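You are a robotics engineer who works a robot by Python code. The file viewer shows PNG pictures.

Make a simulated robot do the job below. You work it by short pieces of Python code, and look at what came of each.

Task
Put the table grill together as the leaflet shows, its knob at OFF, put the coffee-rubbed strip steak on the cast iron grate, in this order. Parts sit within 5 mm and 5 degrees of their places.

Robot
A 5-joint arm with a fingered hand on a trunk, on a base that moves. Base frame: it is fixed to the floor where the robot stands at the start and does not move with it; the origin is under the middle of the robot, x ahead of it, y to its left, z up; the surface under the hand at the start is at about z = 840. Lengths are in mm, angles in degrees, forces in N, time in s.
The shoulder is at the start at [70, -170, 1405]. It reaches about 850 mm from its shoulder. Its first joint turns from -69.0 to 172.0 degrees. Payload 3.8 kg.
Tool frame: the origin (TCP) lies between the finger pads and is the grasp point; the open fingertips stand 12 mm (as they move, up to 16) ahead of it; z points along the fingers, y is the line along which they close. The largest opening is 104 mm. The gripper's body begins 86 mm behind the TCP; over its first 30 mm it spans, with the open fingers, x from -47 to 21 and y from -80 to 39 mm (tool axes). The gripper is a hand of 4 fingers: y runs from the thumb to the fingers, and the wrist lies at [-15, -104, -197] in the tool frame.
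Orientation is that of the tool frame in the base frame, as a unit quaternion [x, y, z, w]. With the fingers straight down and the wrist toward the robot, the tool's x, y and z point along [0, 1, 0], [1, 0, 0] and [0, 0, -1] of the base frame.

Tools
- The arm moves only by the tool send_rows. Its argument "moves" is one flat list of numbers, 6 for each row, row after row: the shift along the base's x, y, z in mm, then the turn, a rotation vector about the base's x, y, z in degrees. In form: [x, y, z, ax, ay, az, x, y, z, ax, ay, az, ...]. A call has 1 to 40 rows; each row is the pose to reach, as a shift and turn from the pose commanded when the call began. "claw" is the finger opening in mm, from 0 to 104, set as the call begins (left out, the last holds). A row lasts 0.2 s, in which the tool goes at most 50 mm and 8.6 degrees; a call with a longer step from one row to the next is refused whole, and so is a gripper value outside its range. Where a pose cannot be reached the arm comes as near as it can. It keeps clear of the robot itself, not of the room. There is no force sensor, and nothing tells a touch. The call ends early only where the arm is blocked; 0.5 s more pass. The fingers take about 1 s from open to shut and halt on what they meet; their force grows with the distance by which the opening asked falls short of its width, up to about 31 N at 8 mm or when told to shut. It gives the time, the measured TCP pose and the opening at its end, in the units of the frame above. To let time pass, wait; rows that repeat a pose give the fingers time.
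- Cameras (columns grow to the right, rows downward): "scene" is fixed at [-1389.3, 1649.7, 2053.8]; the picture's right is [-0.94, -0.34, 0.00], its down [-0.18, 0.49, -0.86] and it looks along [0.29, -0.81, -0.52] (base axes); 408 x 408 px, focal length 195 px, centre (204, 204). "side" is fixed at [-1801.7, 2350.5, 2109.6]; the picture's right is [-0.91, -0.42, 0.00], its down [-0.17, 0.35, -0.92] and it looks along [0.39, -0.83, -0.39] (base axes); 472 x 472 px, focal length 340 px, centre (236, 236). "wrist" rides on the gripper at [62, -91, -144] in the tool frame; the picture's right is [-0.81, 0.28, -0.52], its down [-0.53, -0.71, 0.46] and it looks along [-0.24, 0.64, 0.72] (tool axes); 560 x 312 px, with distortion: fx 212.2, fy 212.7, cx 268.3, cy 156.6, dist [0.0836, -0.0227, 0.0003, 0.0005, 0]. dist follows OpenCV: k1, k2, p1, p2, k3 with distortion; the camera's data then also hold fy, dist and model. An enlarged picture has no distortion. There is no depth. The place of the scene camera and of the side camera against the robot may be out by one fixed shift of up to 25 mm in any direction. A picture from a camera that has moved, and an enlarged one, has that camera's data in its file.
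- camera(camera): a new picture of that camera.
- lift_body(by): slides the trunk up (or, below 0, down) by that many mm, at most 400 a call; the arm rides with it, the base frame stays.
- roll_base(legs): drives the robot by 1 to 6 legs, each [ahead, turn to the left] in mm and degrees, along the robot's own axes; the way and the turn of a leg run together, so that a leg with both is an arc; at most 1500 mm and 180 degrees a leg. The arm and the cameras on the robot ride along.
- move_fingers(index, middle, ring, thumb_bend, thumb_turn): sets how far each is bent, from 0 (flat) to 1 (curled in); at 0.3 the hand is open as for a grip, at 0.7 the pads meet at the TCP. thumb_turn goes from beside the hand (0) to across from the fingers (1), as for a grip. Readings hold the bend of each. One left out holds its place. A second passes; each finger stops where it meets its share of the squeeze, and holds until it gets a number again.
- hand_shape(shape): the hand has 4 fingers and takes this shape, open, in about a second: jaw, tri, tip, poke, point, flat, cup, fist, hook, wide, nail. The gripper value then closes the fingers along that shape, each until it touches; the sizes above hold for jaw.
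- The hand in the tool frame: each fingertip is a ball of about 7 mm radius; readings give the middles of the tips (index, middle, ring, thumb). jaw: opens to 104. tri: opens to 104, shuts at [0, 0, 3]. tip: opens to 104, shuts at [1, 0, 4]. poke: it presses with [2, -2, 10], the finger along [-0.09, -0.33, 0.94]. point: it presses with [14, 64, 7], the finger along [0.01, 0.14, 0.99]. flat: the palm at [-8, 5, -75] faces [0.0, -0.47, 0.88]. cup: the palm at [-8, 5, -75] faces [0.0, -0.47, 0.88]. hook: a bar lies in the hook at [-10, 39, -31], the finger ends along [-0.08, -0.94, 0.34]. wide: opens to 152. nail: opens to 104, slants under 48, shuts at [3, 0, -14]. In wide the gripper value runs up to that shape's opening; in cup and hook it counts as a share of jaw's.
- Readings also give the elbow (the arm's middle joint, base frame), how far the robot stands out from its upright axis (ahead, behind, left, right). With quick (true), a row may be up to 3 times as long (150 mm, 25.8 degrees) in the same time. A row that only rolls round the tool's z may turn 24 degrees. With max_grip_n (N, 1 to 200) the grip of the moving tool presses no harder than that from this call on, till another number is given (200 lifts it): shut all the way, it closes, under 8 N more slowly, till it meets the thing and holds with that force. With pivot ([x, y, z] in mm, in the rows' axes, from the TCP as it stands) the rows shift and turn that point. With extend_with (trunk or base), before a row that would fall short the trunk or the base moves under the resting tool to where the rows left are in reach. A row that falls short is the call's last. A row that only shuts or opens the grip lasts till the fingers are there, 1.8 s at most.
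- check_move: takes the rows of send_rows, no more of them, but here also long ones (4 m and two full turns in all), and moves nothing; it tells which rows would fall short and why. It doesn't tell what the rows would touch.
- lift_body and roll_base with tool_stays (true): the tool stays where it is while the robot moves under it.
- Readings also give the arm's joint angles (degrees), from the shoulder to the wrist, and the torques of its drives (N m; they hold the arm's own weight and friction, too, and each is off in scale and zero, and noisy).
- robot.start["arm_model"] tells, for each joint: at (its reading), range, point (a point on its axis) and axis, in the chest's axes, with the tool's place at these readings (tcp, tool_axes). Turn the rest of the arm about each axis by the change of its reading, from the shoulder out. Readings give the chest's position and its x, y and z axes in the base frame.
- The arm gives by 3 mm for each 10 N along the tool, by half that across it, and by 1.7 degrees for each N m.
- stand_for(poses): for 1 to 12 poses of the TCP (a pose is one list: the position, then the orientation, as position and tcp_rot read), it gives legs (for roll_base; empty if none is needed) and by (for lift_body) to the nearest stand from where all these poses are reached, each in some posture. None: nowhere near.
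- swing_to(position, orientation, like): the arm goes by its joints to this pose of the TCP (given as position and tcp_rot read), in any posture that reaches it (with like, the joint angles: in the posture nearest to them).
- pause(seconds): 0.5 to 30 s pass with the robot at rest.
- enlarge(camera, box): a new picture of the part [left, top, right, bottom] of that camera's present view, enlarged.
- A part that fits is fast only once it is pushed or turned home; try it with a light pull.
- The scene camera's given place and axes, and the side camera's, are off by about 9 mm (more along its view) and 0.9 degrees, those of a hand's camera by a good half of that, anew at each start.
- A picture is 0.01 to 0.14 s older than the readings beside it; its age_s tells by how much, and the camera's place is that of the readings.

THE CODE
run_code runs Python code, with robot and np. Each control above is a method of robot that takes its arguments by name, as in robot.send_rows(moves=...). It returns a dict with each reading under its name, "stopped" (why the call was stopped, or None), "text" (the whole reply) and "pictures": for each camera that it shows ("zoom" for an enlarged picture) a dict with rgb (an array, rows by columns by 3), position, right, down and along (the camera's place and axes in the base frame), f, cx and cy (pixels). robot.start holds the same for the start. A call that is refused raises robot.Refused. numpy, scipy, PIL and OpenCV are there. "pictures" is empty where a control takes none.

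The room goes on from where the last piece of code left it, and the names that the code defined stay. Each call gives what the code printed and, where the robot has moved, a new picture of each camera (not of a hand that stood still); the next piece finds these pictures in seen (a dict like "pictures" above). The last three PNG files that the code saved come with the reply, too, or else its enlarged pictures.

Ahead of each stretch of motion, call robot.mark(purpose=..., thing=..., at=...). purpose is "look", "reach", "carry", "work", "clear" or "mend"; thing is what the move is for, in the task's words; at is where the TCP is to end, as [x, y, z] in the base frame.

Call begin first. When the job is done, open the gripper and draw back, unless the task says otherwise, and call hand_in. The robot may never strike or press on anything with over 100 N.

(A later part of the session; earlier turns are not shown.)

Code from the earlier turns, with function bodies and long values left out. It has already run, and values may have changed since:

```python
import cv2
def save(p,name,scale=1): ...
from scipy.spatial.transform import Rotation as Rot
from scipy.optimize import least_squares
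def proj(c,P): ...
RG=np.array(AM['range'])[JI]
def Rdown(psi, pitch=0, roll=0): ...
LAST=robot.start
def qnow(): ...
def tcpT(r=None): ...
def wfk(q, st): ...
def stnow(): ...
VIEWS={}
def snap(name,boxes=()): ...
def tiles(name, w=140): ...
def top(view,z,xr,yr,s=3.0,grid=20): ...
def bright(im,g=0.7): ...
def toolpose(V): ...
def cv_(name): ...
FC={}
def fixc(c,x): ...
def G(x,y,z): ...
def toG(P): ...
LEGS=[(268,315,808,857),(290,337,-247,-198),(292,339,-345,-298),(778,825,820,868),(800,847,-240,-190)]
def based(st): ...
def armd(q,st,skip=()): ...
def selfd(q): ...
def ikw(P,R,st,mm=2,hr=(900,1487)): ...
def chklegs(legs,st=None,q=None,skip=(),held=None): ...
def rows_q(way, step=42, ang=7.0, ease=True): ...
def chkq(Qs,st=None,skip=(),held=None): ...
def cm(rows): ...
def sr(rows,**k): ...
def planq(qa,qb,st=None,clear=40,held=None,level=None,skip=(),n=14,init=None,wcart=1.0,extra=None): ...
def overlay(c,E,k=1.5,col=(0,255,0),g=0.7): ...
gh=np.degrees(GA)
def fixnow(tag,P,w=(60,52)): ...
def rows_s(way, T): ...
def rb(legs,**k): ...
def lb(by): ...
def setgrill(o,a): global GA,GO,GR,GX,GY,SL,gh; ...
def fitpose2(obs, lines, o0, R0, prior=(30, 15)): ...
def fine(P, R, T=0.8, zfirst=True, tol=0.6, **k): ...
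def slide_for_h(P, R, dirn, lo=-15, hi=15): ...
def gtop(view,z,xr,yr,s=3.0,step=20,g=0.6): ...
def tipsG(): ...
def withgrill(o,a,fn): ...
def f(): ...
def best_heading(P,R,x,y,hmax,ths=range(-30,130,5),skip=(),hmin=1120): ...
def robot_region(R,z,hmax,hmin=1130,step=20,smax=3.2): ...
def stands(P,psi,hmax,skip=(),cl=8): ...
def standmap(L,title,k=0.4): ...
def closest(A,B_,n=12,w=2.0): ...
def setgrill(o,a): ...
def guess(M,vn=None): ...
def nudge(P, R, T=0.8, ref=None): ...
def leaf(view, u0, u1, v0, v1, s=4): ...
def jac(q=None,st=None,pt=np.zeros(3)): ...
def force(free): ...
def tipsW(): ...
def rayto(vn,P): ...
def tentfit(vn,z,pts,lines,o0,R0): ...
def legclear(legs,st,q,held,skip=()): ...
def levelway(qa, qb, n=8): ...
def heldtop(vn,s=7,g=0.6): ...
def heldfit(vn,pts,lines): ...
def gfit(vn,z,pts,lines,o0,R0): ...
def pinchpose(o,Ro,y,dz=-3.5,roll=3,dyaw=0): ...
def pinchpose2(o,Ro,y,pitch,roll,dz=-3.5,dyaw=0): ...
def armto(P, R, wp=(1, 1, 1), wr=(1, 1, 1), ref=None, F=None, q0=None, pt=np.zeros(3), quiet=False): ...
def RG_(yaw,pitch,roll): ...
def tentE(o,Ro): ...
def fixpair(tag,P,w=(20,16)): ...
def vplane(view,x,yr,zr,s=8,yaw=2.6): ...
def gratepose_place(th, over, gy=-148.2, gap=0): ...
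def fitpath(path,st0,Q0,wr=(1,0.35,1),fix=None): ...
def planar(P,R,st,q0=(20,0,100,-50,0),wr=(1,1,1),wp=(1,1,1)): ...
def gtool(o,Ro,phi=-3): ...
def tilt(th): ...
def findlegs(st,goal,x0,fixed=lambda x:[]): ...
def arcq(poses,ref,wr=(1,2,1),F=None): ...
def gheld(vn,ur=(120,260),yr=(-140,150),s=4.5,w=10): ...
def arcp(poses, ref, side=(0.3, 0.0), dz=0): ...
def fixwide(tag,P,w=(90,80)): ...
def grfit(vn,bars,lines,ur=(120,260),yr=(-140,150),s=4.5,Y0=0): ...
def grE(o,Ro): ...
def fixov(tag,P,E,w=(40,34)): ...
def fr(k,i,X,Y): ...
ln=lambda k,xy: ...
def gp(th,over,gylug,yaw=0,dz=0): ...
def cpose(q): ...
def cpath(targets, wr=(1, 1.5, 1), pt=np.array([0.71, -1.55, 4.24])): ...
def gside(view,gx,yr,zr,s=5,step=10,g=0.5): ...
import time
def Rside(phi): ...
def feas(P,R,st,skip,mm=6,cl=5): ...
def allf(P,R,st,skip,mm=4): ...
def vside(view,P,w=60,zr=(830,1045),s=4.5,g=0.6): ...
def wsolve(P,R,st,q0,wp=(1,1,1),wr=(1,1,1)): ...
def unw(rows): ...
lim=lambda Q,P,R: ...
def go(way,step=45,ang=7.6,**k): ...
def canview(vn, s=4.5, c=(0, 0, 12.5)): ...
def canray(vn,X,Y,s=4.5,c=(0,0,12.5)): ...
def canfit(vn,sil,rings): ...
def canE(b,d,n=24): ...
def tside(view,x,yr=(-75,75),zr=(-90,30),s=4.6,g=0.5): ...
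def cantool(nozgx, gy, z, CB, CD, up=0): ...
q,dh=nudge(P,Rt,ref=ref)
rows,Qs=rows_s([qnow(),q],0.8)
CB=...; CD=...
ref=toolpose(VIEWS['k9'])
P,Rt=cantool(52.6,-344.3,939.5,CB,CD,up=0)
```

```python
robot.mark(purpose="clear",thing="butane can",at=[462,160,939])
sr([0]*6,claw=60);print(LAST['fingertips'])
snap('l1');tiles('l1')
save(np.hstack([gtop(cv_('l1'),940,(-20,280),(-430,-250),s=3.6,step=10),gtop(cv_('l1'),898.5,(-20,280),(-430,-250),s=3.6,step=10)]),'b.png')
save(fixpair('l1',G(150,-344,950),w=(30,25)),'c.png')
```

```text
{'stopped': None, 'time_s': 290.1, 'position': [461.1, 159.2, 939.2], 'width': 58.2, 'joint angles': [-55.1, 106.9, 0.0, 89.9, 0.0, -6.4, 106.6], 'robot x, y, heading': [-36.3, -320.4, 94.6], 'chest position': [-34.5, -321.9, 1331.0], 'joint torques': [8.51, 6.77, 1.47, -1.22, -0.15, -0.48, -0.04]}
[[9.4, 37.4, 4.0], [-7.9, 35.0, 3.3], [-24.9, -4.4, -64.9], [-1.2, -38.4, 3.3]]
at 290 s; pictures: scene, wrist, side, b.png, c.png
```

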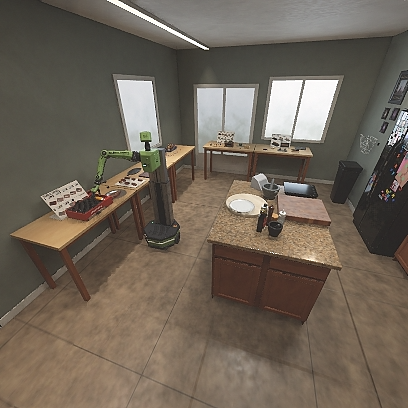

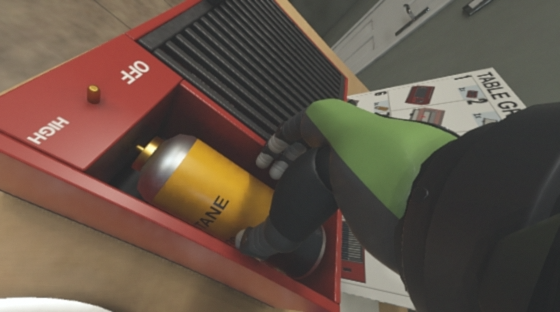

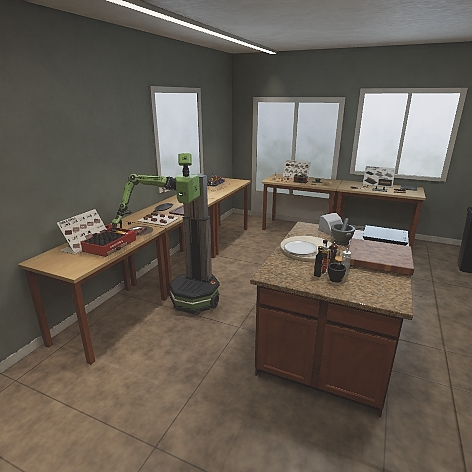

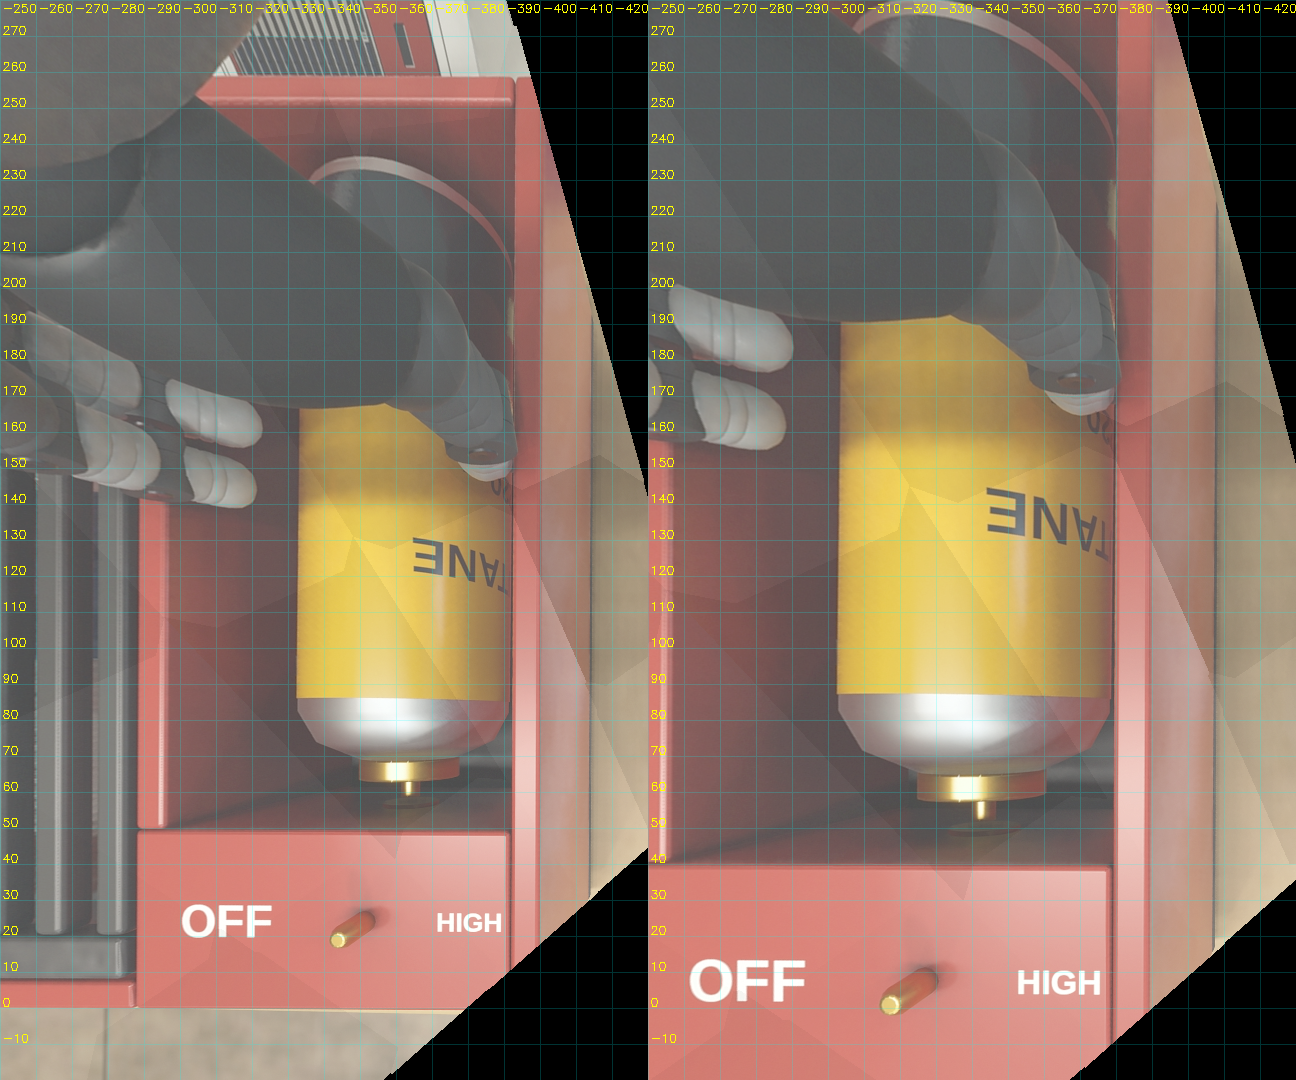

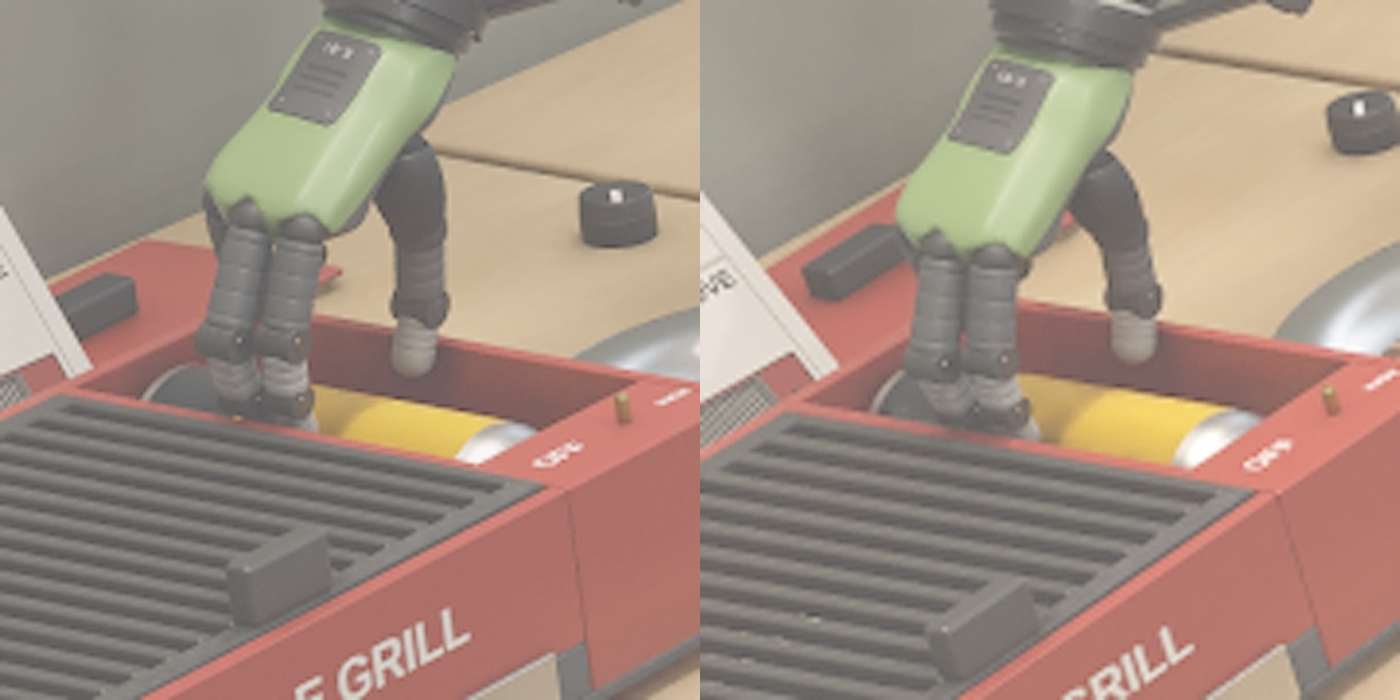

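```python
st=np.array(stnow())
for off,pk in ((90,5),(0,-85),(0,95),(180,95),(90,185),(270,5),(270,185)):
    for pi in (-6,0,6):
        for ro in (-15,-8,0,8,15):
            a=allf([781,-10,866],Rdown(pk,pi,ro),st,('cover','chandle'));b=allf(G(151,-344,958),Rdown(gh+off,pi,ro),st,())
            if a and b: print(off,pk,pi,ro,a,b)
for n in ('h4','b0','t0','t1','u0','u1','b1','t2','k7','k8'):
    v=cv_(n);print(n,v['position'].round(0),proj(v,[781,-10,860]).round(0))
fixnow('l2',[[781,-10,855]],(26,20))
S=fixc(VIEWS['Sl2']['tiles'][0],FC['side']);C=fixc(VIEWS['Cl2']['tiles'][0],FC['scene'])
save(np.hstack([cv2.resize(bright(t['rgb'],0.6),(700,700),interpolation=cv2.INTER_CUBIC) for t in (S,C)]),'a.png')
save(np.hstack([bright(top(cv_(n),851,(700,860),(-130,110),s=3,grid=10),0.6) for n in ('b0','t0')]),'b.png')
```

```text
90 5 -6 0 [([82, 76, 29, -87, 15], 955, 22, 200)] [([-60, 112, 84, 5, 114], 1353, 55, 191)]
90 5 -6 8 [([90, 77, 30, -88, 15], 924, 1, 201)] [([-57, 110, 79, 17, 117], 1335, 51, 194)]
90 5 -6 15 [([97, 78, 31, -89, 16], 900, -16, 201)] [([-54, 108, 75, 27, 120], 1313, 47, 196)]
90 5 0 -15 [([64, 75, 37, -89, 18], 966, 8, 199)] [([-58, 110, 96, -20, 104], 1354, 56, 193)]
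90 5 0 -8 [([72, 76, 38, -90, 17], 934, -10, 200)] [([-55, 108, 92, -10, 105], 1352, 58, 196)]
90 5 0 0 [([80, 77, 39, -91, 16], 904, -30, 201)] [([-53, 105, 87, 1, 107], 1345, 59, 199)]
90 5 6 -15 [([62, 77, 46, -91, 19], 921, -35, 201)] [([-49, 100, 99, -23, 93], 1340, 61, 203)]
270 5 -6 8 [([90, 77, 30, -88, 15], 924, 1, 201)] [([50, 31, 16, -96, 156], 1444, 51, 115)]
270 5 -6 15 [([97, 78, 31, -89, 16], 900, -16, 201)] [([39, 31, 39, -108, 162], 1419, 47, 110)]
h4 [ 502.  -28. 1132.] [227. 111.]
b0 [ 502.  -27. 1009.] [262.  54.]
t0 [ 565.   16. 1115.] [238. 144.]
t1 [ 564.   20. 1009.] [278. 101.]
u0 [ 564.   20. 1028.] [269. 111.]
u1 [564.  22. 992.] [287.  93.]
b1 [ 502.  -28. 1130.] [227. 110.]
t2 [566.  20. 995.] [284.  93.]
k7 [ 639. -144. 1148.] [212468.     54.]
k8 [ 410.   65. 1170.] [371. 512.]
at 290 s; pictures: a.png, b.png
```

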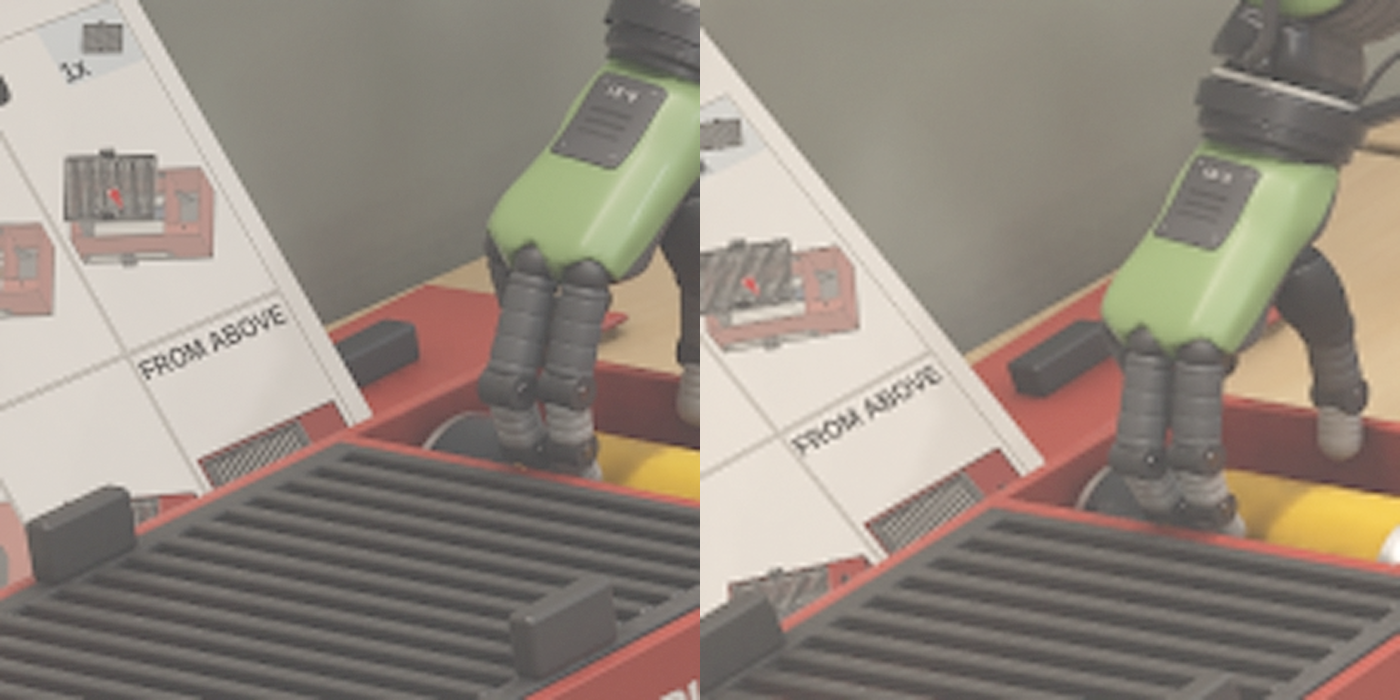

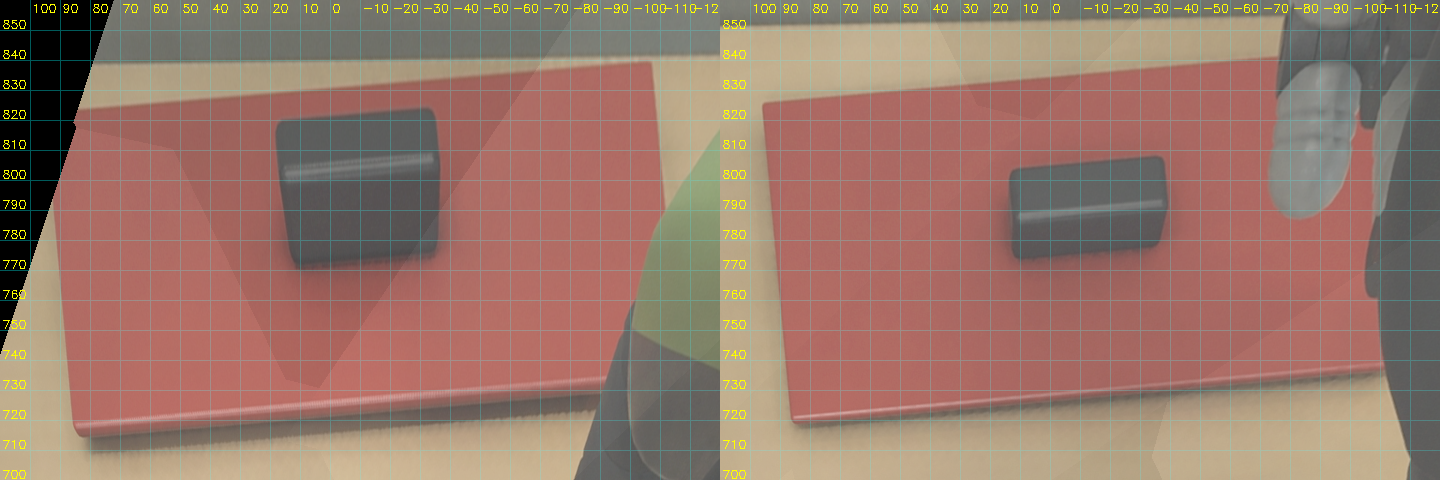

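```python
def feas2(P,R,st,skip,mm=7,cl=15,hr=(1040,1440)):
    out=[]
    for q,h in ikw(P,R,st,mm,hr):
        if q[2]<14: continue
        d=armd(q,(st[0],st[1],st[2],h),skip)[0]
        if d>cl and selfd(q)>0: out.append((q,h,d))
    return max(out,key=lambda a:a[1]) if out else None
t=time.time();OUT=[]
for th in range(10,91,8):
  for x in (10,-20,-50,-90):
    for y in range(-300,301,40):
        st=(x,y,th,1300)
        if based(st)<20: continue
        for pi,ro in [(0,0),(5,0),(0,-8),(0,8),(5,-8),(5,8)]:
            a=feas2([782,-11,865],Rdown(5,pi,ro),st,('cover','chandle'))
            if not a: continue
            b=feas2(G(151,-344,958),Rdown(gh+90,pi,ro),st,())
            if b: OUT.append((st,pi,ro,a,b));print(st[:3],pi,ro,a[0].round(0),round(a[1]),b[0].round(0),round(b[1]));break
print(time.time()-t)
```

```text
(10, 300, 18) 5 0 [-58. 136.  60.  17. 146.] 1079 [-48. 119. 113.  24.  60.] 1288
(10, 180, 26) 0 8 [-59. 134.  67.  14. 156.] 1127 [-35. 133. 122.  23.  89.] 1195
(10, 220, 26) 0 8 [-58. 130.  63.  18. 152.] 1121 [-48. 126. 117.  20.  77.] 1276
(10, 260, 26) 0 8 [-57. 126.  58.  24. 148.] 1111 [-54. 120. 111.  22.  68.] 1322
(10, 300, 26) 5 8 [-52. 120.  58.  23. 141.] 1094 [-57. 111. 104.  31.  60.] 1345
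(-20, 180, 26) 5 8 [-56. 135.  63.  16. 156.] 1075 [-27. 131. 115.  36.  92.] 1135
(-20, 220, 26) 0 8 [-59. 133.  52.  30. 155.] 1067 [-45. 128. 112.  27.  80.] 1250
(-20, 260, 26) 0 8 [-58. 130.  44.  37. 152.] 1042 [-52. 122. 107.  28.  72.] 1300
(10, 140, 34) 5 8 [-58. 123.  76.  -2. 150.] 1174 [-43. 120. 121.  15.  81.] 1258
(10, 180, 34) 5 8 [-56. 118.  73.   2. 145.] 1174 [-51. 113. 116.  17.  71.] 1311
(10, 220, 34) 5 8 [-55. 113.  69.   7. 140.] 1172 [-56. 108. 111.  21.  64.] 1348
(-20, 140, 34) 5 8 [-59. 126.  68.   6. 154.] 1144 [-41. 122. 116.  22.  84.] 1238
(-20, 180, 34) 5 8 [-57. 121.  65.  10. 149.] 1140 [-48. 115. 111.  23.  74.] 1294
(-20, 220, 34) 5 8 [-56. 117.  60.  15. 145.] 1134 [-54. 110. 106.  26.  67.] 1332
(-20, 260, 34) 5 8 [-55. 114.  54.  21. 141.] 1123 [-57. 106. 101.  30.  62.] 1359
(-50, 180, 34) 5 8 [-58. 125.  54.  20. 153.] 1095 [-46. 118. 106.  29.  77.] 1271
(-50, 220, 34) 5 8 [-57. 122.  49.  26. 149.] 1080 [-51. 112. 101.  31.  70.] 1311
(-50, 260, 34) 5 8 [-57. 120.  41.  34. 147.] 1053 [-55. 108.  96.  35.  65.] 1339
(10, 20, 42) 5 -8 [ 28.  29.  37. -33.  28.] 1419 [-26. 134. 136.  -8.  97.] 1157
(10, 140, 42) 5 8 [-57. 109.  74.  -4. 143.] 1218 [-53. 106. 116.  12.  70.] 1341
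(10, 180, 42) 5 8 [-55. 104.  70.   1. 137.] 1221 [-58. 100. 110.  16.  63.] 1374
(-20, 20, 42) 5 -8 [ 41.  30.  16. -24.  21.] 1404 [-28. 133. 130.  -3.  95.] 1161
(-20, 140, 42) 5 8 [-59. 113.  67.   3. 147.] 1191 [-52. 108. 111.  17.  72.] 1331
(-20, 180, 42) 5 8 [-57. 108.  63.   8. 142.] 1189 [-56. 102. 106.  21.  66.] 1363
(-50, 180, 42) 5 8 [-59. 112.  54.  16. 147.] 1149 [-54. 105. 101.  26.  69.] 1348
(-50, 220, 42) 5 8 [-57. 109.  48.  23. 143.] 1137 [-57. 101.  96.  31.  63.] 1373
(10, -20, 50) 5 -8 [ 23.  34.  38. -34.  37.] 1427 [-36. 126. 135. -18.  92.] 1216
(10, 100, 50) 5 8 [-58. 101.  74.  -8. 141.] 1254 [-55.  98. 114.   8.  69.] 1366
(10, 140, 50) 5 8 [-55.  95.  70.  -3. 135.] 1260 [-58.  93. 110.  13.  62.] 1396
(-20, -60, 50) 5 -8 [ 31.  33.  39. -41.  33.] 1372 [-26. 138. 128.  -4. 106.] 1137
(-20, -20, 50) 5 -8 [ 37.  34.  16. -24.  29.] 1414 [-37. 124. 129. -13.  90.] 1224
(-20, 140, 50) 5 8 [-57. 100.  63.   3. 140.] 1231 [-57.  95. 105.  18.  65.] 1389
(-50, -60, 50) 5 -8 [ 41.  34.  25. -36.  27.] 1349 [-28. 136. 122.   0. 104.] 1141
(-50, 180, 50) 5 8 [-58. 100.  50.  16. 141.] 1190 [-58.  93.  95.  27.  62.] 1400
(10, -60, 58) 5 -8 [ 20.  37.  34. -32.  45.] 1438 [-41. 118. 133. -24.  88.] 1257
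(10, 60, 58) 5 8 [-58.  92.  73. -11. 140.] 1284 [-56.  91. 112.   6.  68.] 1388
(10, 100, 58) 5 8 [-54.  86.  68.  -6. 132.] 1295 [-59.  86. 108.  10.  62.] 1416
(-20, -100, 58) 5 -8 [ 29.  37.  32. -37.  39.] 1391 [-36. 129. 126. -14. 100.] 1211
(-20, 100, 58) 5 8 [-57.  91.  62.   0. 138.] 1265 [-58.  88. 103.  15.  64.] 1412
(-50, -140, 58) 5 -8 [ 38.  38.  34. -46.  33.] 1317 [-31. 138. 117.  -1. 111.] 1143
(-50, -100, 58) 5 -8 [ 42.  38.  17. -31.  32.] 1362 [-37. 127. 120.  -9.  98.] 1215
(-50, 140, 58) 5 8 [-57.  92.  50.  12. 139.] 1230 [-59.  86.  93.  25.  62.] 1424
(-90, -140, 58) 5 -8 [ 52.  41.  24. -47.  24.] 1242 [-32. 136. 108.   6. 108.] 1140
(10, 20, 66) 5 8 [-57.  85.  70. -12. 138.] 1311 [-56.  84. 109.   4.  68.] 1411
(10, 60, 66) 5 8 [-52.  78.  64.  -7. 130.] 1326 [-58.  78. 105.   9.  61.] 1437
(-20, -180, 66) 5 -8 [ 29.  40.  34. -43.  45.] 1366 [-39. 131. 119. -14. 108.] 1210
(-20, -140, 66) 5 -8 [ 30.  40.  21. -31.  44.] 1403 [-42. 120. 122. -19.  96.] 1257
(-20, 60, 66) 5 8 [-56.  84.  59.  -1. 137.] 1295 [-57.  81. 100.  14.  64.] 1434
(-50, -220, 66) 5 -8 [ 40.  42.  35. -53.  37.] 1275 [-35. 139. 109.  -2. 116.] 1156
(-50, -180, 66) 5 -8 [ 40.  42.  22. -39.  38.] 1334 [-39. 129. 114.  -9. 105.] 1215
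(-90, -180, 66) 5 -8 [ 54.  46.  15. -42.  27.] 1249 [-40. 127. 106.  -2. 103.] 1213
(10, -20, 74) 5 8 [-56.  78.  66. -12. 138.] 1334 [-55.  77. 105.   4.  67.] 1434
(-20, -260, 74) 5 -8 [ 33.  44.  30. -47.  47.] 1334 [-42. 132. 111. -13. 114.] 1219
(-20, -220, 74) 5 -8 [ 32.  44.  20. -36.  48.] 1377 [-44. 122. 115. -18. 104.] 1258
(-50, -300, 74) 5 -8 [ 47.  48.  36. -62.  37.] 1197 [-41. 138.  99.  -1. 120.] 1173
(-50, -260, 74) 5 -8 [ 43.  46.  22. -46.  40.] 1289 [-43. 129. 105.  -7. 111.] 1220
(-90, -300, 74) 5 0 [ 67.  51.  15. -52.  27.] 1133 [-37. 134.  85.  22. 122.] 1115
(-90, -260, 74) 5 -8 [ 57.  52.  24. -57.  28.] 1155 [-43. 127.  97.   0. 109.] 1216
(-20, -300, 82) 5 -8 [ 38.  48.  15. -40.  48.] 1332 [-47. 123. 105. -14. 111.] 1263
(-90, -260, 82) 0 -8 [ 69.  63.  15. -62.  18.] 1090 [-52. 116.  92.  -3. 103.] 1307
10.941652297973633
at 290 s; pictures: none, as the robot has not moved
```

```python
def covopts(st):
    o=[]
    for pi in (0,2,4,6):
        for ro in (-12,-8,-4,0):
            a=feas2([782,-11,865],Rdown(5,pi,ro),st,('cover','chandle'),hr=(1100,1440))
            if a and a[0][2]>18 and feas2(G(151,-344,958),Rdown(gh+90,pi,ro),st,()): o.append((pi,ro,int(a[1])))
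    return o
def knopts(st):
    o=[]
    for ps in range(-20,120,10):
        a=feas2([672,-219,856],Rdown(ps+44,0,0),st,('knob','cover','chandle'),hr=(1040,1400));b=feas2(G(24,-350,955),Rdown(ps,0,0),st,(),hr=(1040,1440))
        if a and b: o.append((ps,int(a[1]),int(b[1])))
    return o
def stopts(st):
    o=[]
    for pi in (0,10):
        a=feas2([415,-68,868],Rdown(0,pi,0),st,('steak','plate'),hr=(1000,1400))
        if a:
            o.append((pi,int(a[1]),[ps for ps in range(-20,130,15) if feas2(G(130,-148,965),Rdown(ps,pi,0),st,())]))
    return o
for th in (62,68,74,80):
    for x in (-15,-40):
        for y in (-300,-260,-220,-180,-140):
            st=(x,y,th,1300)
            if based(st)<12: continue
            c=covopts(st)
            if c: print(st[:3],round(based(st)),c,'|',knopts(st),'|',stopts(st))
```

```text
(-15, -140, 62) 20 [(0, -12, 1370), (2, -12, 1360), (2, -8, 1395), (4, -12, 1346), (4, -8, 1388), (6, -12, 1328), (6, -8, 1372), (6, -4, 1408)] | [] | []
(-40, -180, 62) 40 [(6, -12, 1235), (6, -8, 1302), (6, -4, 1348)] | [] | []
(-40, -140, 62) 45 [(0, -12, 1337), (2, -12, 1335), (4, -12, 1327), (4, -8, 1363), (6, -12, 1314), (6, -8, 1357)] | [] | [(0, 1293, [])]
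(-15, -220, 68) 15 [(4, -8, 1343), (4, -4, 1376), (6, -12, 1278), (6, -8, 1328), (6, -4, 1367)] | [] | []
(-15, -180, 68) 16 [(0, -12, 1370), (2, -12, 1366), (4, -12, 1355), (4, -8, 1388), (6, -12, 1341), (6, -8, 1377), (6, -4, 1405)] | [] | []
(-15, -140, 68) 20 [(4, -12, 1396), (6, -12, 1384), (6, -8, 1412)] | [] | []
(-40, -220, 68) 40 [(2, -12, 1273), (2, -8, 1316), (4, -12, 1265), (4, -8, 1315), (6, -12, 1253), (6, -8, 1307), (6, -4, 1343)] | [] | [(0, 1273, [])]
(-40, -180, 68) 40 [(2, -12, 1334), (4, -12, 1331), (6, -12, 1323), (6, -8, 1357)] | [] | [(0, 1303, [55])]
(-40, -140, 68) 45 [(6, -12, 1366)] | [(50, 1239, 1370)] | [(0, 1316, [])]
(-15, -300, 74) 17 [(6, -4, 1313), (6, 0, 1346)] | [] | []
(-15, -260, 74) 15 [(0, -12, 1316), (2, -12, 1313), (2, -8, 1346), (4, -12, 1305), (4, -8, 1343), (6, -12, 1292), (6, -8, 1334), (6, -4, 1364)] | [(60, 1270, 1348)] | []
(-15, -220, 74) 15 [(2, -12, 1364), (4, -12, 1359), (6, -12, 1349), (6, -8, 1379)] | [] | []
(-15, -180, 74) 16 [(4, -12, 1395), (6, -12, 1389)] | [] | []
(-15, -140, 74) 20 [(6, -12, 1416)] | [] | []
(-40, -300, 74) 42 [(4, -8, 1229), (4, -4, 1278), (6, -8, 1223), (6, -4, 1279)] | [(60, 1228, 1411)] | []
(-40, -260, 74) 40 [(0, -12, 1264), (2, -12, 1269), (4, -12, 1268), (4, -8, 1306), (6, -12, 1261), (6, -8, 1305)] | [] | [(0, 1294, [])]
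(-40, -220, 74) 40 [(4, -12, 1327), (6, -12, 1325)] | [(50, 1264, 1325)] | [(0, 1320, [55])]
(-40, -180, 74) 40 [(6, -12, 1363)] | [(50, 1259, 1385)] | [(0, 1331, [])]
(-15, -300, 80) 17 [(0, -12, 1299), (2, -12, 1303), (4, -12, 1302), (4, -8, 1331), (6, -12, 1296), (6, -8, 1330)] | [(60, 1281, 1417)] | []
(-15, -260, 80) 15 [(4, -12, 1353), (6, -12, 1350)] | [(50, 1311, 1278)] | [(0, 1310, [55])]
(-15, -220, 80) 15 [(6, -12, 1385)] | [(50, 1310, 1339)] | [(0, 1322, [])]
(-40, -300, 80) 42 [(0, -12, 1235), (2, -12, 1247), (4, -12, 1254), (6, -12, 1255), (6, -8, 1290)] | [(50, 1275, 1315)] | [(0, 1323, [55])]
(-40, -260, 80) 40 [(6, -12, 1315)] | [(50, 1278, 1375)] | [(0, 1344, [])]
at 290 s; pictures: none, as the robot has not moved
```

```python
print('cover pick')
for th in (5,15,25,35,45,55):
    row=[]
    for x in (15,-20):
        for y in range(-200,161,40):
            st=(x,y,th,1300)
            if based(st)<25: continue
            a=feas2([782,-11,865],Rdown(5,0,0),st,('cover','chandle'),hr=(1130,1440))
            if a and a[0][2]>22: row.append((x,y,int(a[1]),int(a[0][2])))
    print(th,row)
def yawsens(q,st):
    p,R=wfk(q,st)
    def f(x):
        p2,R2=wfk(x,st);return np.r_[p2-p-[0,0,10],np.degrees(Rot.from_matrix(R2@R.T).as_rotvec())[:2]*5]
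    x=least_squares(f,q).x;return round(float(np.degrees(Rot.from_matrix(wfk(x,st)[1]@R.T).as_rotvec())[2]),1)
print('rest')
for th in (65,75,85,95):
    for x in (-30,-60,-90):
        for y in (-340,-290,-240,-190,-140):
            st=(x,y,th,1300)
            if based(st)<25: continue
            c=feas2(G(151,-344,958),Rdown(gh+90,0,0),st,(),hr=(1100,1420))
            if not c: continue
            o=[]
            for ps in range(0,90,5):
                a=feas2([672,-219,856],Rdown(ps+44,0,0),st,('knob',),hr=(1040,1400));b=feas2(G(24,-350,955),Rdown(ps,0,0),st,(),hr=(1100,1440))
                if a and b: o.append((ps,int(a[1]),int(a[0][2]),int(b[1]),yawsens(b[0],(x,y,th,b[1]))))
            if len(o)>=2: print(st[:3],int(c[1]),o,stopts(st))
```

```text
cover pick
5 []
15 []
25 [(15, -40, 1240, 58), (-20, -40, 1215, 44)]
35 []
45 []
55 []
rest
(-60, -140, 65) 1256 [(45, 1212, 36, 1306, -0.5), (50, 1193, 33, 1415, -0.4)] [(0, 1329, [])]
(-90, -190, 65) 1175 [(45, 1154, 33, 1297, -0.3), (50, 1125, 29, 1435, -0.3)] [(0, 1339, [])]
(-90, -140, 65) 1250 [(40, 1161, 28, 1338, -0.6), (45, 1129, 23, 1423, -0.5)] [(0, 1363, []), (10, 1255, [])]
(-30, -190, 75) 1305 [(50, 1278, 38, 1352, -0.7), (55, 1263, 36, 1430, -0.6)] [(0, 1322, [])]
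(-30, -140, 75) 1349 [(45, 1279, 31, 1345, -1.0), (50, 1263, 30, 1396, -0.9)] [(0, 1318, [])]
(-60, -290, 75) 1188 [(50, 1231, 42, 1276, -0.3), (55, 1215, 40, 1410, -0.4)] [(0, 1307, [])]
(-60, -240, 75) 1253 [(45, 1251, 39, 1299, -0.5), (50, 1235, 36, 1388, -0.6)] [(0, 1342, [])]
(-60, -190, 75) 1304 [(40, 1261, 34, 1319, -0.8), (45, 1244, 31, 1378, -0.8)] [(0, 1357, [])]
(-60, -140, 75) 1349 [(35, 1261, 27, 1334, -1.3), (40, 1241, 24, 1373, -1.3), (45, 1219, 21, 1416, -1.1)] [(0, 1351, [40])]
(-90, -290, 75) 1176 [(45, 1190, 35, 1307, -0.4), (50, 1167, 31, 1413, -0.5)] [(0, 1346, [55])]
(-90, -240, 75) 1246 [(40, 1212, 32, 1329, -0.7), (45, 1189, 28, 1402, -0.7)] [(0, 1376, []), (10, 1264, [])]
(-90, -190, 75) 1299 [(30, 1241, 30, 1297, -0.9), (35, 1221, 27, 1349, -1.0), (40, 1196, 23, 1398, -1.0)] [(0, 1390, []), (10, 1285, [])]
(-90, -140, 75) 1345 [(25, 1239, 23, 1331, -1.5), (30, 1215, 19, 1364, -1.5), (35, 1184, 14, 1397, -1.5)] [(0, 1383, [40])]
(-30, -340, 85) 1253 [(50, 1294, 43, 1333, -0.6), (55, 1280, 41, 1415, -0.6)] [(0, 1334, [])]
(-30, -290, 85) 1301 [(45, 1314, 39, 1330, -0.8), (50, 1300, 37, 1390, -0.8)] [(0, 1357, [])]
(-30, -240, 85) 1342 [(40, 1327, 33, 1333, -1.1), (45, 1312, 32, 1375, -1.2), (50, 1296, 30, 1419, -1.1)] [(0, 1364, [])]
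(-30, -190, 85) 1381 [(35, 1330, 25, 1336, -1.7), (40, 1314, 24, 1365, -1.7), (45, 1297, 23, 1395, -1.7), (50, 1279, 22, 1428, -1.4)] [(0, 1354, [40, 85, 100, 115])]
(-60, -340, 85) 1246 [(40, 1280, 39, 1273, -0.5), (45, 1265, 37, 1355, -0.7), (50, 1248, 34, 1425, -0.7)] [(0, 1373, [55])]
(-60, -290, 85) 1297 [(35, 1301, 35, 1305, -0.8), (40, 1285, 33, 1359, -1.0), (45, 1268, 31, 1409, -1.0)] [(0, 1392, []), (10, 1283, [55])]
(-60, -240, 85) 1341 [(30, 1313, 29, 1329, -1.3), (35, 1296, 27, 1365, -1.4), (40, 1279, 25, 1400, -1.4), (45, 1259, 23, 1438, -1.3)] [(0, 1397, [40]), (10, 1297, [85])]
(-60, -190, 85) 1381 [(25, 1314, 21, 1347, -2.1), (30, 1296, 19, 1371, -2.1), (35, 1276, 17, 1394, -2.1), (40, 1254, 15, 1419, -2.0)] [(0, 1386, [85, 100])]
(-90, -340, 85) 1233 [(35, 1245, 33, 1303, -0.6), (40, 1226, 29, 1371, -0.8), (45, 1203, 26, 1432, -0.8)] [(10, 1287, [55])]
(-90, -290, 85) 1289 [(30, 1266, 29, 1336, -1.0), (35, 1247, 26, 1381, -1.1), (40, 1225, 23, 1425, -1.1)] [(10, 1313, [])]
(-90, -240, 85) 1335 [(20, 1295, 26, 1330, -1.5), (25, 1277, 23, 1362, -1.6), (30, 1256, 21, 1392, -1.7), (35, 1232, 17, 1422, -1.6)] [(10, 1323, [70, 85])]
(-90, -190, 85) 1376 [(15, 1295, 18, 1363, -2.6), (20, 1274, 16, 1382, -2.6)] []
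(-30, -340, 95) 1333 [(30, 1366, 32, 1329, -1.2), (35, 1352, 30, 1366, -1.4), (40, 1338, 29, 1401, -1.5), (45, 1322, 28, 1436, -1.4)] [(10, 1311, [55, 85])]
(-30, -290, 95) 1373 [(25, 1380, 24, 1350, -1.9), (30, 1365, 23, 1375, -2.1), (35, 1350, 22, 1398, -2.1), (40, 1334, 21, 1423, -2.0)] [(10, 1317, [85, 100])]
(-60, -340, 95) 1327 [(20, 1351, 29, 1330, -1.3), (25, 1337, 27, 1363, -1.6), (30, 1322, 25, 1393, -1.7), (35, 1305, 23, 1423, -1.7)] [(10, 1342, [85])]
(-60, -290, 95) 1369 [(15, 1364, 21, 1368, -2.5), (20, 1349, 20, 1387, -2.6), (25, 1333, 18, 1407, -2.6), (30, 1315, 16, 1426, -2.6)] [(10, 1345, [40, 85, 100])]
(-90, -340, 95) 1316 [(10, 1330, 28, 1334, -1.5), (15, 1317, 25, 1364, -1.7), (20, 1301, 22, 1391, -1.9), (25, 1283, 20, 1417, -2.0)] [(10, 1367, [85])]
(-90, -290, 95) 1361 [(5, 1342, 21, 1390, -3.4), (10, 1328, 18, 1404, -3.4), (15, 1311, 16, 1419, -3.3)] [(10, 1369, [40, 85])]
at 290 s; pictures: none, as the robot has not moved
```

```python
def besttilt(P,psi,st,q0,h0,w=(1,0.4),q3min=22,hmin=1150):
    def f(x):
        q=x[:5];p,R=wfk(q,(st[0],st[1],st[2],x[5]));Rt=Rdown(psi,x[6],x[7])
        return np.r_[(p-P)*3,np.degrees(Rot.from_matrix(R@Rt.T).as_rotvec())*10,x[6]*w[0],x[7]*w[1],max(0,q3min-q[2])*5,max(0,hmin-x[5])*0.3,np.maximum(0,np.maximum(RG[:,0]+6-q,q-RG[:,1]+6))*3]
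    s=least_squares(f,np.r_[q0,h0,0,0]);return s.x,np.abs(s.fun[:6]).max()
for th in (40,50,60,70,80):
    for x in (-15,-40):
        row=[]
        for y in range(-300,-19,40):
            st=(x,y,th,1300)
            if based(st)<12: continue
            xx,e=besttilt(np.array([782,-11,865.]),5,st,[40,40,30,-45,40],1300)
            row.append((y,round(xx[6],1),round(xx[7],1),int(xx[5])) if e<2 else (y,'x'))
        print(th,x,row)
print(LAST['stands out'])
```

```text
40 -15 [(-300, np.float64(-0.4), np.float64(15.6), 1149), (-260, np.float64(-0.5), np.float64(11.4), 1149), (-220, np.float64(-0.3), np.float64(7.3), 1149), (-180, np.float64(-0.1), np.float64(3.2), 1149), (-140, np.float64(0.0), np.float64(0.0), 1243), (-100, np.float64(0.0), np.float64(-0.6), 1349), (-60, np.float64(0.3), np.float64(-3.6), 1366), (-20, np.float64(0.5), np.float64(-6.7), 1378)]
40 -40 [(-300, np.float64(6.6), np.float64(18.0), 1144), (-260, np.float64(1.8), np.float64(12.7), 1148), (-220, np.float64(-0.1), np.float64(8.1), 1149), (-180, np.float64(-0.1), np.float64(3.9), 1149), (-140, np.float64(-0.0), np.float64(-0.0), 1191), (-100, np.float64(0.1), np.float64(-1.3), 1296), (-60, np.float64(0.3), np.float64(-4.5), 1316), (-20, np.float64(0.5), np.float64(-7.6), 1332)]
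50 -15 [(-300, np.float64(-0.4), np.float64(8.9), 1149), (-260, np.float64(-0.2), np.float64(4.3), 1149), (-220, np.float64(0.0), np.float64(0.0), 1193), (-180, np.float64(-0.0), np.float64(-0.0), 1333), (-140, np.float64(0.3), np.float64(-2.4), 1364), (-100, np.float64(0.6), np.float64(-5.3), 1381), (-60, np.float64(1.0), np.float64(-8.2), 1395), (-20, np.float64(1.3), np.float64(-11.1), 1405)]
50 -40 [(-300, np.float64(0.4), np.float64(10.8), 1149), (-260, np.float64(-0.1), np.float64(5.6), 1149), (-220, np.float64(-0.0), np.float64(0.8), 1149), (-180, np.float64(0.0), np.float64(-0.3), 1288), (-140, np.float64(0.3), np.float64(-3.5), 1315), (-100, np.float64(0.6), np.float64(-6.6), 1336), (-60, np.float64(0.9), np.float64(-9.6), 1352), (-20, np.float64(1.3), np.float64(-12.6), 1363)]
60 -15 [(-300, np.float64(-0.0), np.float64(0.7), 1149), (-260, np.float64(-0.0), np.float64(-0.0), 1303), (-220, np.float64(0.3), np.float64(-2.1), 1344), (-180, np.float64(0.7), np.float64(-5.0), 1368), (-140, np.float64(1.2), np.float64(-7.7), 1388), (-100, np.float64(1.7), np.float64(-10.4), 1402), (-60, np.float64(2.2), np.float64(-13.0), 1414), (-20, np.float64(2.7), np.float64(-15.6), 1421)]
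60 -40 [(-300, np.float64(0.0), np.float64(2.8), 1149), (-260, np.float64(-0.0), np.float64(0.0), 1251), (-220, np.float64(0.3), np.float64(-3.2), 1291), (-180, np.float64(0.7), np.float64(-6.4), 1320), (-140, np.float64(1.2), np.float64(-9.4), 1343), (-100, np.float64(1.7), np.float64(-12.3), 1360), (-60, np.float64(2.2), np.float64(-15.2), 1373), (-20, np.float64(2.7), np.float64(-17.9), 1382)]
70 -15 [(-300, np.float64(0.4), np.float64(-2.9), 1301), (-260, np.float64(0.9), np.float64(-5.9), 1335), (-220, np.float64(1.5), np.float64(-8.7), 1362), (-180, np.float64(2.2), np.float64(-11.2), 1384), (-140, np.float64(2.8), np.float64(-13.6), 1401), (-100, np.float64(3.6), np.float64(-15.7), 1414), (-60, np.float64(4.3), np.float64(-17.8), 1423), (-20, np.float64(5.2), np.float64(-19.6), 1429)]
70 -40 [(-300, np.float64(0.2), np.float64(-3.4), 1235), (-260, np.float64(0.8), np.float64(-7.2), 1278), (-220, np.float64(1.4), np.float64(-10.5), 1311), (-180, np.float64(2.1), np.float64(-13.5), 1336), (-140, np.float64(2.8), np.float64(-16.2), 1357), (-100, np.float64(3.5), np.float64(-18.7), 1372), (-60, np.float64(4.3), np.float64(-21.1), 1383), (-20, np.float64(5.2), np.float64(-23.3), 1391)]
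80 -15 [(-300, np.float64(1.8), np.float64(-11.5), 1307), (-260, np.float64(2.8), np.float64(-14.2), 1340), (-220, np.float64(3.8), np.float64(-16.4), 1366), (-180, np.float64(4.9), np.float64(-18.2), 1388), (-140, np.float64(6.0), np.float64(-19.4), 1405), (-100, np.float64(7.2), np.float64(-20.0), 1419), (-60, np.float64(8.7), np.float64(-19.4), 1429), (-20, np.float64(10.8), np.float64(-14.8), 1437)]
80 -40 [(-300, np.float64(0.9), np.float64(-12.5), 1235), (-260, np.float64(2.1), np.float64(-16.4), 1278), (-220, np.float64(3.2), np.float64(-19.5), 1312), (-180, np.float64(4.4), np.float64(-22.0), 1338), (-140, np.float64(5.7), np.float64(-23.9), 1358), (-100, np.float64(7.0), np.float64(-25.3), 1374), (-60, np.float64(8.6), np.float64(-25.9), 1387), (-20, np.float64(10.6), np.float64(-24.7), 1397)]
[507.0, 272.0, 309.0, 582.0]
at 290 s; pictures: none, as the robot has not moved
```

```python
print(robot.start['stands out'],[ln_ for ln_ in LAST['text'].split('\n') if 'stands out' in ln_])
print(LEGS,based(stnow()))
fixnow('l3',[[-35,-320,120]],(120,90))
S=fixc(VIEWS['Sl3']['tiles'][0],FC['side']);C=fixc(VIEWS['Cl3']['tiles'][0],FC['scene'])
circ=lambda r,z:[(np.array([-35+r*np.cos(a),-321+r*np.sin(a),z]),np.array([-35+r*np.cos(a+0.2),-321+r*np.sin(a+0.2),z])) for a in np.arange(0,6.3,0.2)]
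save(np.hstack([overlay(t,circ(290,100),700/t['rgb'].shape[0],g=0.55)[:700,:700] for t in (S,C)]),'a.png')
for st in [(-30,-300,67,1300),(-35,-320,67,1300),(-35,-290,67,1300),(-35,-270,67,1300)]:
    xx,e=besttilt(np.array([782,-11,865.]),5,st,[40,40,30,-45,40],1300);print(st,xx.round(1),allf(G(151,-344,958),Rdown(gh+90,xx[6],xx[7]),st,()))
```

```text
[528.0, 272.0, 309.0, 554.0] ['stands out: [507.0, 272.0, 309.0, 582.0]']
[(268, 315, 808, 857), (290, 337, -247, -198), (292, 339, -345, -298), (778, 825, 820, 868), (800, 847, -240, -190)] 36.5
(-30, -300, 67, 1300) [  53.9   38.    22.   -51.    35.4 1259.3    0.1   -1. ] []
(-35, -320, 67, 1300) [  57.7   38.6   27.7  -59.3   33.7 1200.    -0.     0. ] []
(-35, -290, 67, 1300) [  53.8   38.8   22.   -51.4   34.4 1256.5    0.2   -2. ] []
(-35, -270, 67, 1300) [  50.9   39.3   22.   -49.7   34.7 1276.9    0.4   -3.8] []
at 290 s; pictures: a.png
```

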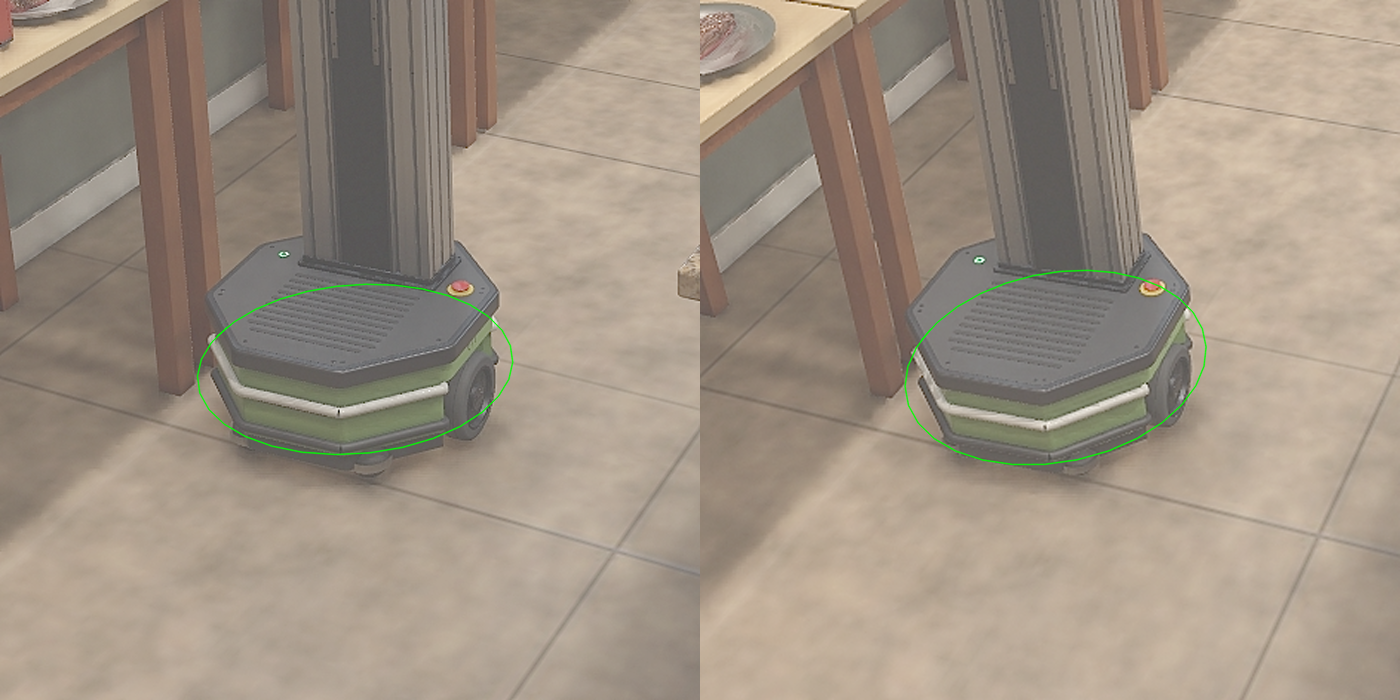

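```python
st=np.array(stnow());stB=np.array([st[0],st[1],68,st[3]]);q0=qnow()
HP=np.array([782.5,-11,865.])
xx,e=besttilt(HP,5,stB,[40,40,30,-45,40],1300);print(xx.round(1),e);qpick=xx[:5]
p0,R0_=tcpT()
q1=armto(p0+[0,0,16],R0_,(3,3,3),(0.3,0.3,0.1))
qm=wsolve(np.array([480,130,1065.]),Rdown(70,20,0),st,[-20,70,100,-15,80],wp=(1,1,1),wr=(0.3,0.3,0.3))
W1=np.array([q0,q1,qm]);rows,Qs=rows_q(W1);chkq(Qs[1:],st)
print(np.c_[Qs.round(0),np.array([wfk(q,st)[0] for q in Qs]).round(0)])
chklegs([[0,68-st[2]]],st,qm)
W2=planq(qm,qpick,stB,clear=70,n=10,wcart=0.7)
print(np.c_[W2.round(0),np.array([wfk(q,stB)[0] for q in W2]).round(0)]);rows2,Qs2=rows_q(W2);chkq(Qs2,stB)
```

```text
[  57.8   39.2   24.4  -56.4   34.1 1212.8   -0.     0. ] 6.821210263296962e-13
q [-51.1 103.5  83.8  10.7  93.5] err [ 0.   0.  -0.   0.8  2.6 14.1]
[-32.2  88.4 122.3 -86.2  95.5] [ -0.4   0.6  -0.4  -0.6 -23.1 -24.7]
n 12 arm (48.8, 'gdiv') tips/held (-1.3, 'gright') self 199 margin 13.1 end [ 479.6  130.6 1064.6]
[[ -54.  106.   88.   -2.  103.  460.  160.  941.]
 [ -53.  105.   85.    6.   97.  460.  159.  947.]
 [ -49.  102.   84.   10.   93.  462.  166.  960.]
 [ -45.   98.   87.    4.   94.  463.  179.  970.]
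 [ -42.   96.   91.   -5.   94.  465.  190.  977.]
 [ -40.   95.   95.  -16.   94.  467.  196.  984.]
 [ -38.   93.   99.  -26.   94.  470.  197.  992.]
 [ -37.   92.  103.  -37.   94.  473.  194. 1002.]
 [ -36.   91.  108.  -48.   95.  476.  187. 1013.]
 [ -35.   90.  112.  -59.   95.  478.  176. 1026.]
 [ -34.   89.  116.  -70.   95.  479.  160. 1041.]
 [ -33.   89.  120.  -81.   95.  480.  141. 1057.]
 [ -32.   88.  122.  -86.   95.  480.  131. 1065.]]
end [ -34.5 -321.9   68.  1331. ] tcp [ 628. -148. 1065.] base 36 arm (137.2, 'gdeck') tips/held (95.5, 'gright')
[[ -32.   88.  122.  -86.   95.  628. -148. 1065.]
 [ -24.   80.  117.  -82.   89.  648. -143. 1059.]
 [ -16.   73.  112.  -79.   82.  668. -135. 1050.]
 [  -8.   66.  105.  -76.   75.  687. -124. 1040.]
 [  -0.   60.   98.  -74.   69.  706. -110. 1028.]
 [   8.   54.   90.  -72.   63.  724.  -94. 1017.]
 [  16.   50.   81.  -70.   57.  741.  -77. 1006.]
 [  25.   46.   71.  -68.   52.  755.  -60.  996.]
 [  33.   43.   60.  -66.   47.  766.  -44.  987.]
 [  41.   41.   49.  -64.   42.  774.  -29.  981.]
 [  49.   39.   37.  -60.   38.  777.  -17.  978.]
 [  58.   39.   24.  -56.   34.  782.  -11.  983.]]
n 10 arm (64.9, 'wall') tips/held (65.8, 'wall') self 135 margin 22.4 end [782.5 -11.  983.2]
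at 290 s; pictures: none, as the robot has not moved
```

```python
robot.mark(purpose="clear",thing="butane can",at=[461,160,995])
lb(55)
snap('l4');tiles('l4')
robot.mark(purpose="reach",thing="cover",at=[782,-11,865])
st=np.array(stnow());chklegs([[0,68-st[2]]])
rb([[0,68-st[2]]])
snap('l5');tiles('l5')
st=np.array(stnow());xx,e=besttilt(HP,5,st,[40,40,30,-45,40],1300);print(xx.round(1),e);qpick=xx[:5]
W2=planq(qnow(),qpick,st,clear=70,n=12,wcart=0.7)
print(np.c_[W2.round(0),np.array([wfk(q,st)[0] for q in W2]).round(0)]);rows2,Qs2=rows_q(W2,step=45,ang=7.6);chkq(Qs2,st);cm(unw(rows2))
save(gtop(cv_('l4'),898.5,(-20,300),(-430,-250),s=3.2,step=10),'b.png')
```

```text
{'stopped': None, 'time_s': 291.4, 'position': [461.2, 159.4, 993.7], 'width': 60.6, 'joint angles': [-55.3, 107.0, 0.0, 89.8, 0.0, -6.3, 106.8], 'robot x, y, heading': [-36.3, -320.4, 94.6], 'chest position': [-33.8, -322.6, 1386.6], 'joint torques': [8.38, 7.22, 1.53, -1.66, -0.16, -0.33, 0.06]}
end [ -33.8 -322.6   68.  1386.6] tcp [ 625. -114.  993.] base 36 arm (91.0, 'gright') tips/held (37.9, 'gright')
{'stopped': None, 'time_s': 293.3, 'position': [624.1, -112.0, 992.3], 'width': 60.6, 'joint angles': [-55.2, 106.9, 0.0, 89.7, 0.0, -6.1, 106.7], 'robot x, y, heading': [-37.5, -325.2, 68.1], 'chest position': [-33.5, -321.1, 1386.6], 'joint torques': [8.13, 7.12, 1.46, -1.27, -0.15, -0.51, 0.05]}
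[  57.4   39.1   23.4  -55.1   34.4 1220.7   -0.     0. ] 6.821210263296962e-13
[[ -55.  107.   90.   -6.  107.  625. -111.  993.]
 [ -48.   97.   90.   -9.  100.  643. -118. 1002.]
 [ -40.   88.   90.  -13.   94.  658. -120. 1006.]
 [ -33.   79.   89.  -17.   88.  674. -118. 1007.]
 [ -25.   71.   87.  -21.   82.  691. -112. 1005.]
 [ -16.   64.   84.  -25.   75.  707. -102. 1001.]
 [  -7.   57.   80.  -30.   69.  724.  -89.  996.]
 [   2.   52.   75.  -35.   63.  740.  -73.  992.]
 [  11.   47.   69.  -39.   58.  754.  -57.  988.]
 [  20.   44.   61.  -44.   53.  765.  -41.  987.]
 [  29.   41.   53.  -48.   48.  772.  -27.  989.]
 [  39.   39.   43.  -51.   43.  775.  -15.  994.]
 [  48.   38.   34.  -54.   39.  775.   -8. 1006.]
 [  57.   39.   23.  -55.   34.  782.  -11. 1031.]]
n 13 arm (64.9, 'wall') tips/held (63.7, 'wall') self 131 margin 14.3 end [ 782.5  -11.  1030.9]
every row is in reach
fingertips at the last pose, as now bent (base frame): [[819.0, 1.0, 1026.0], [821.0, -16.0, 1026.0], [778.0, -37.0, 1086.0], [744.0, -15.0, 1027.0]]
at 293 s; pictures: scene, wrist, side, b.png
```

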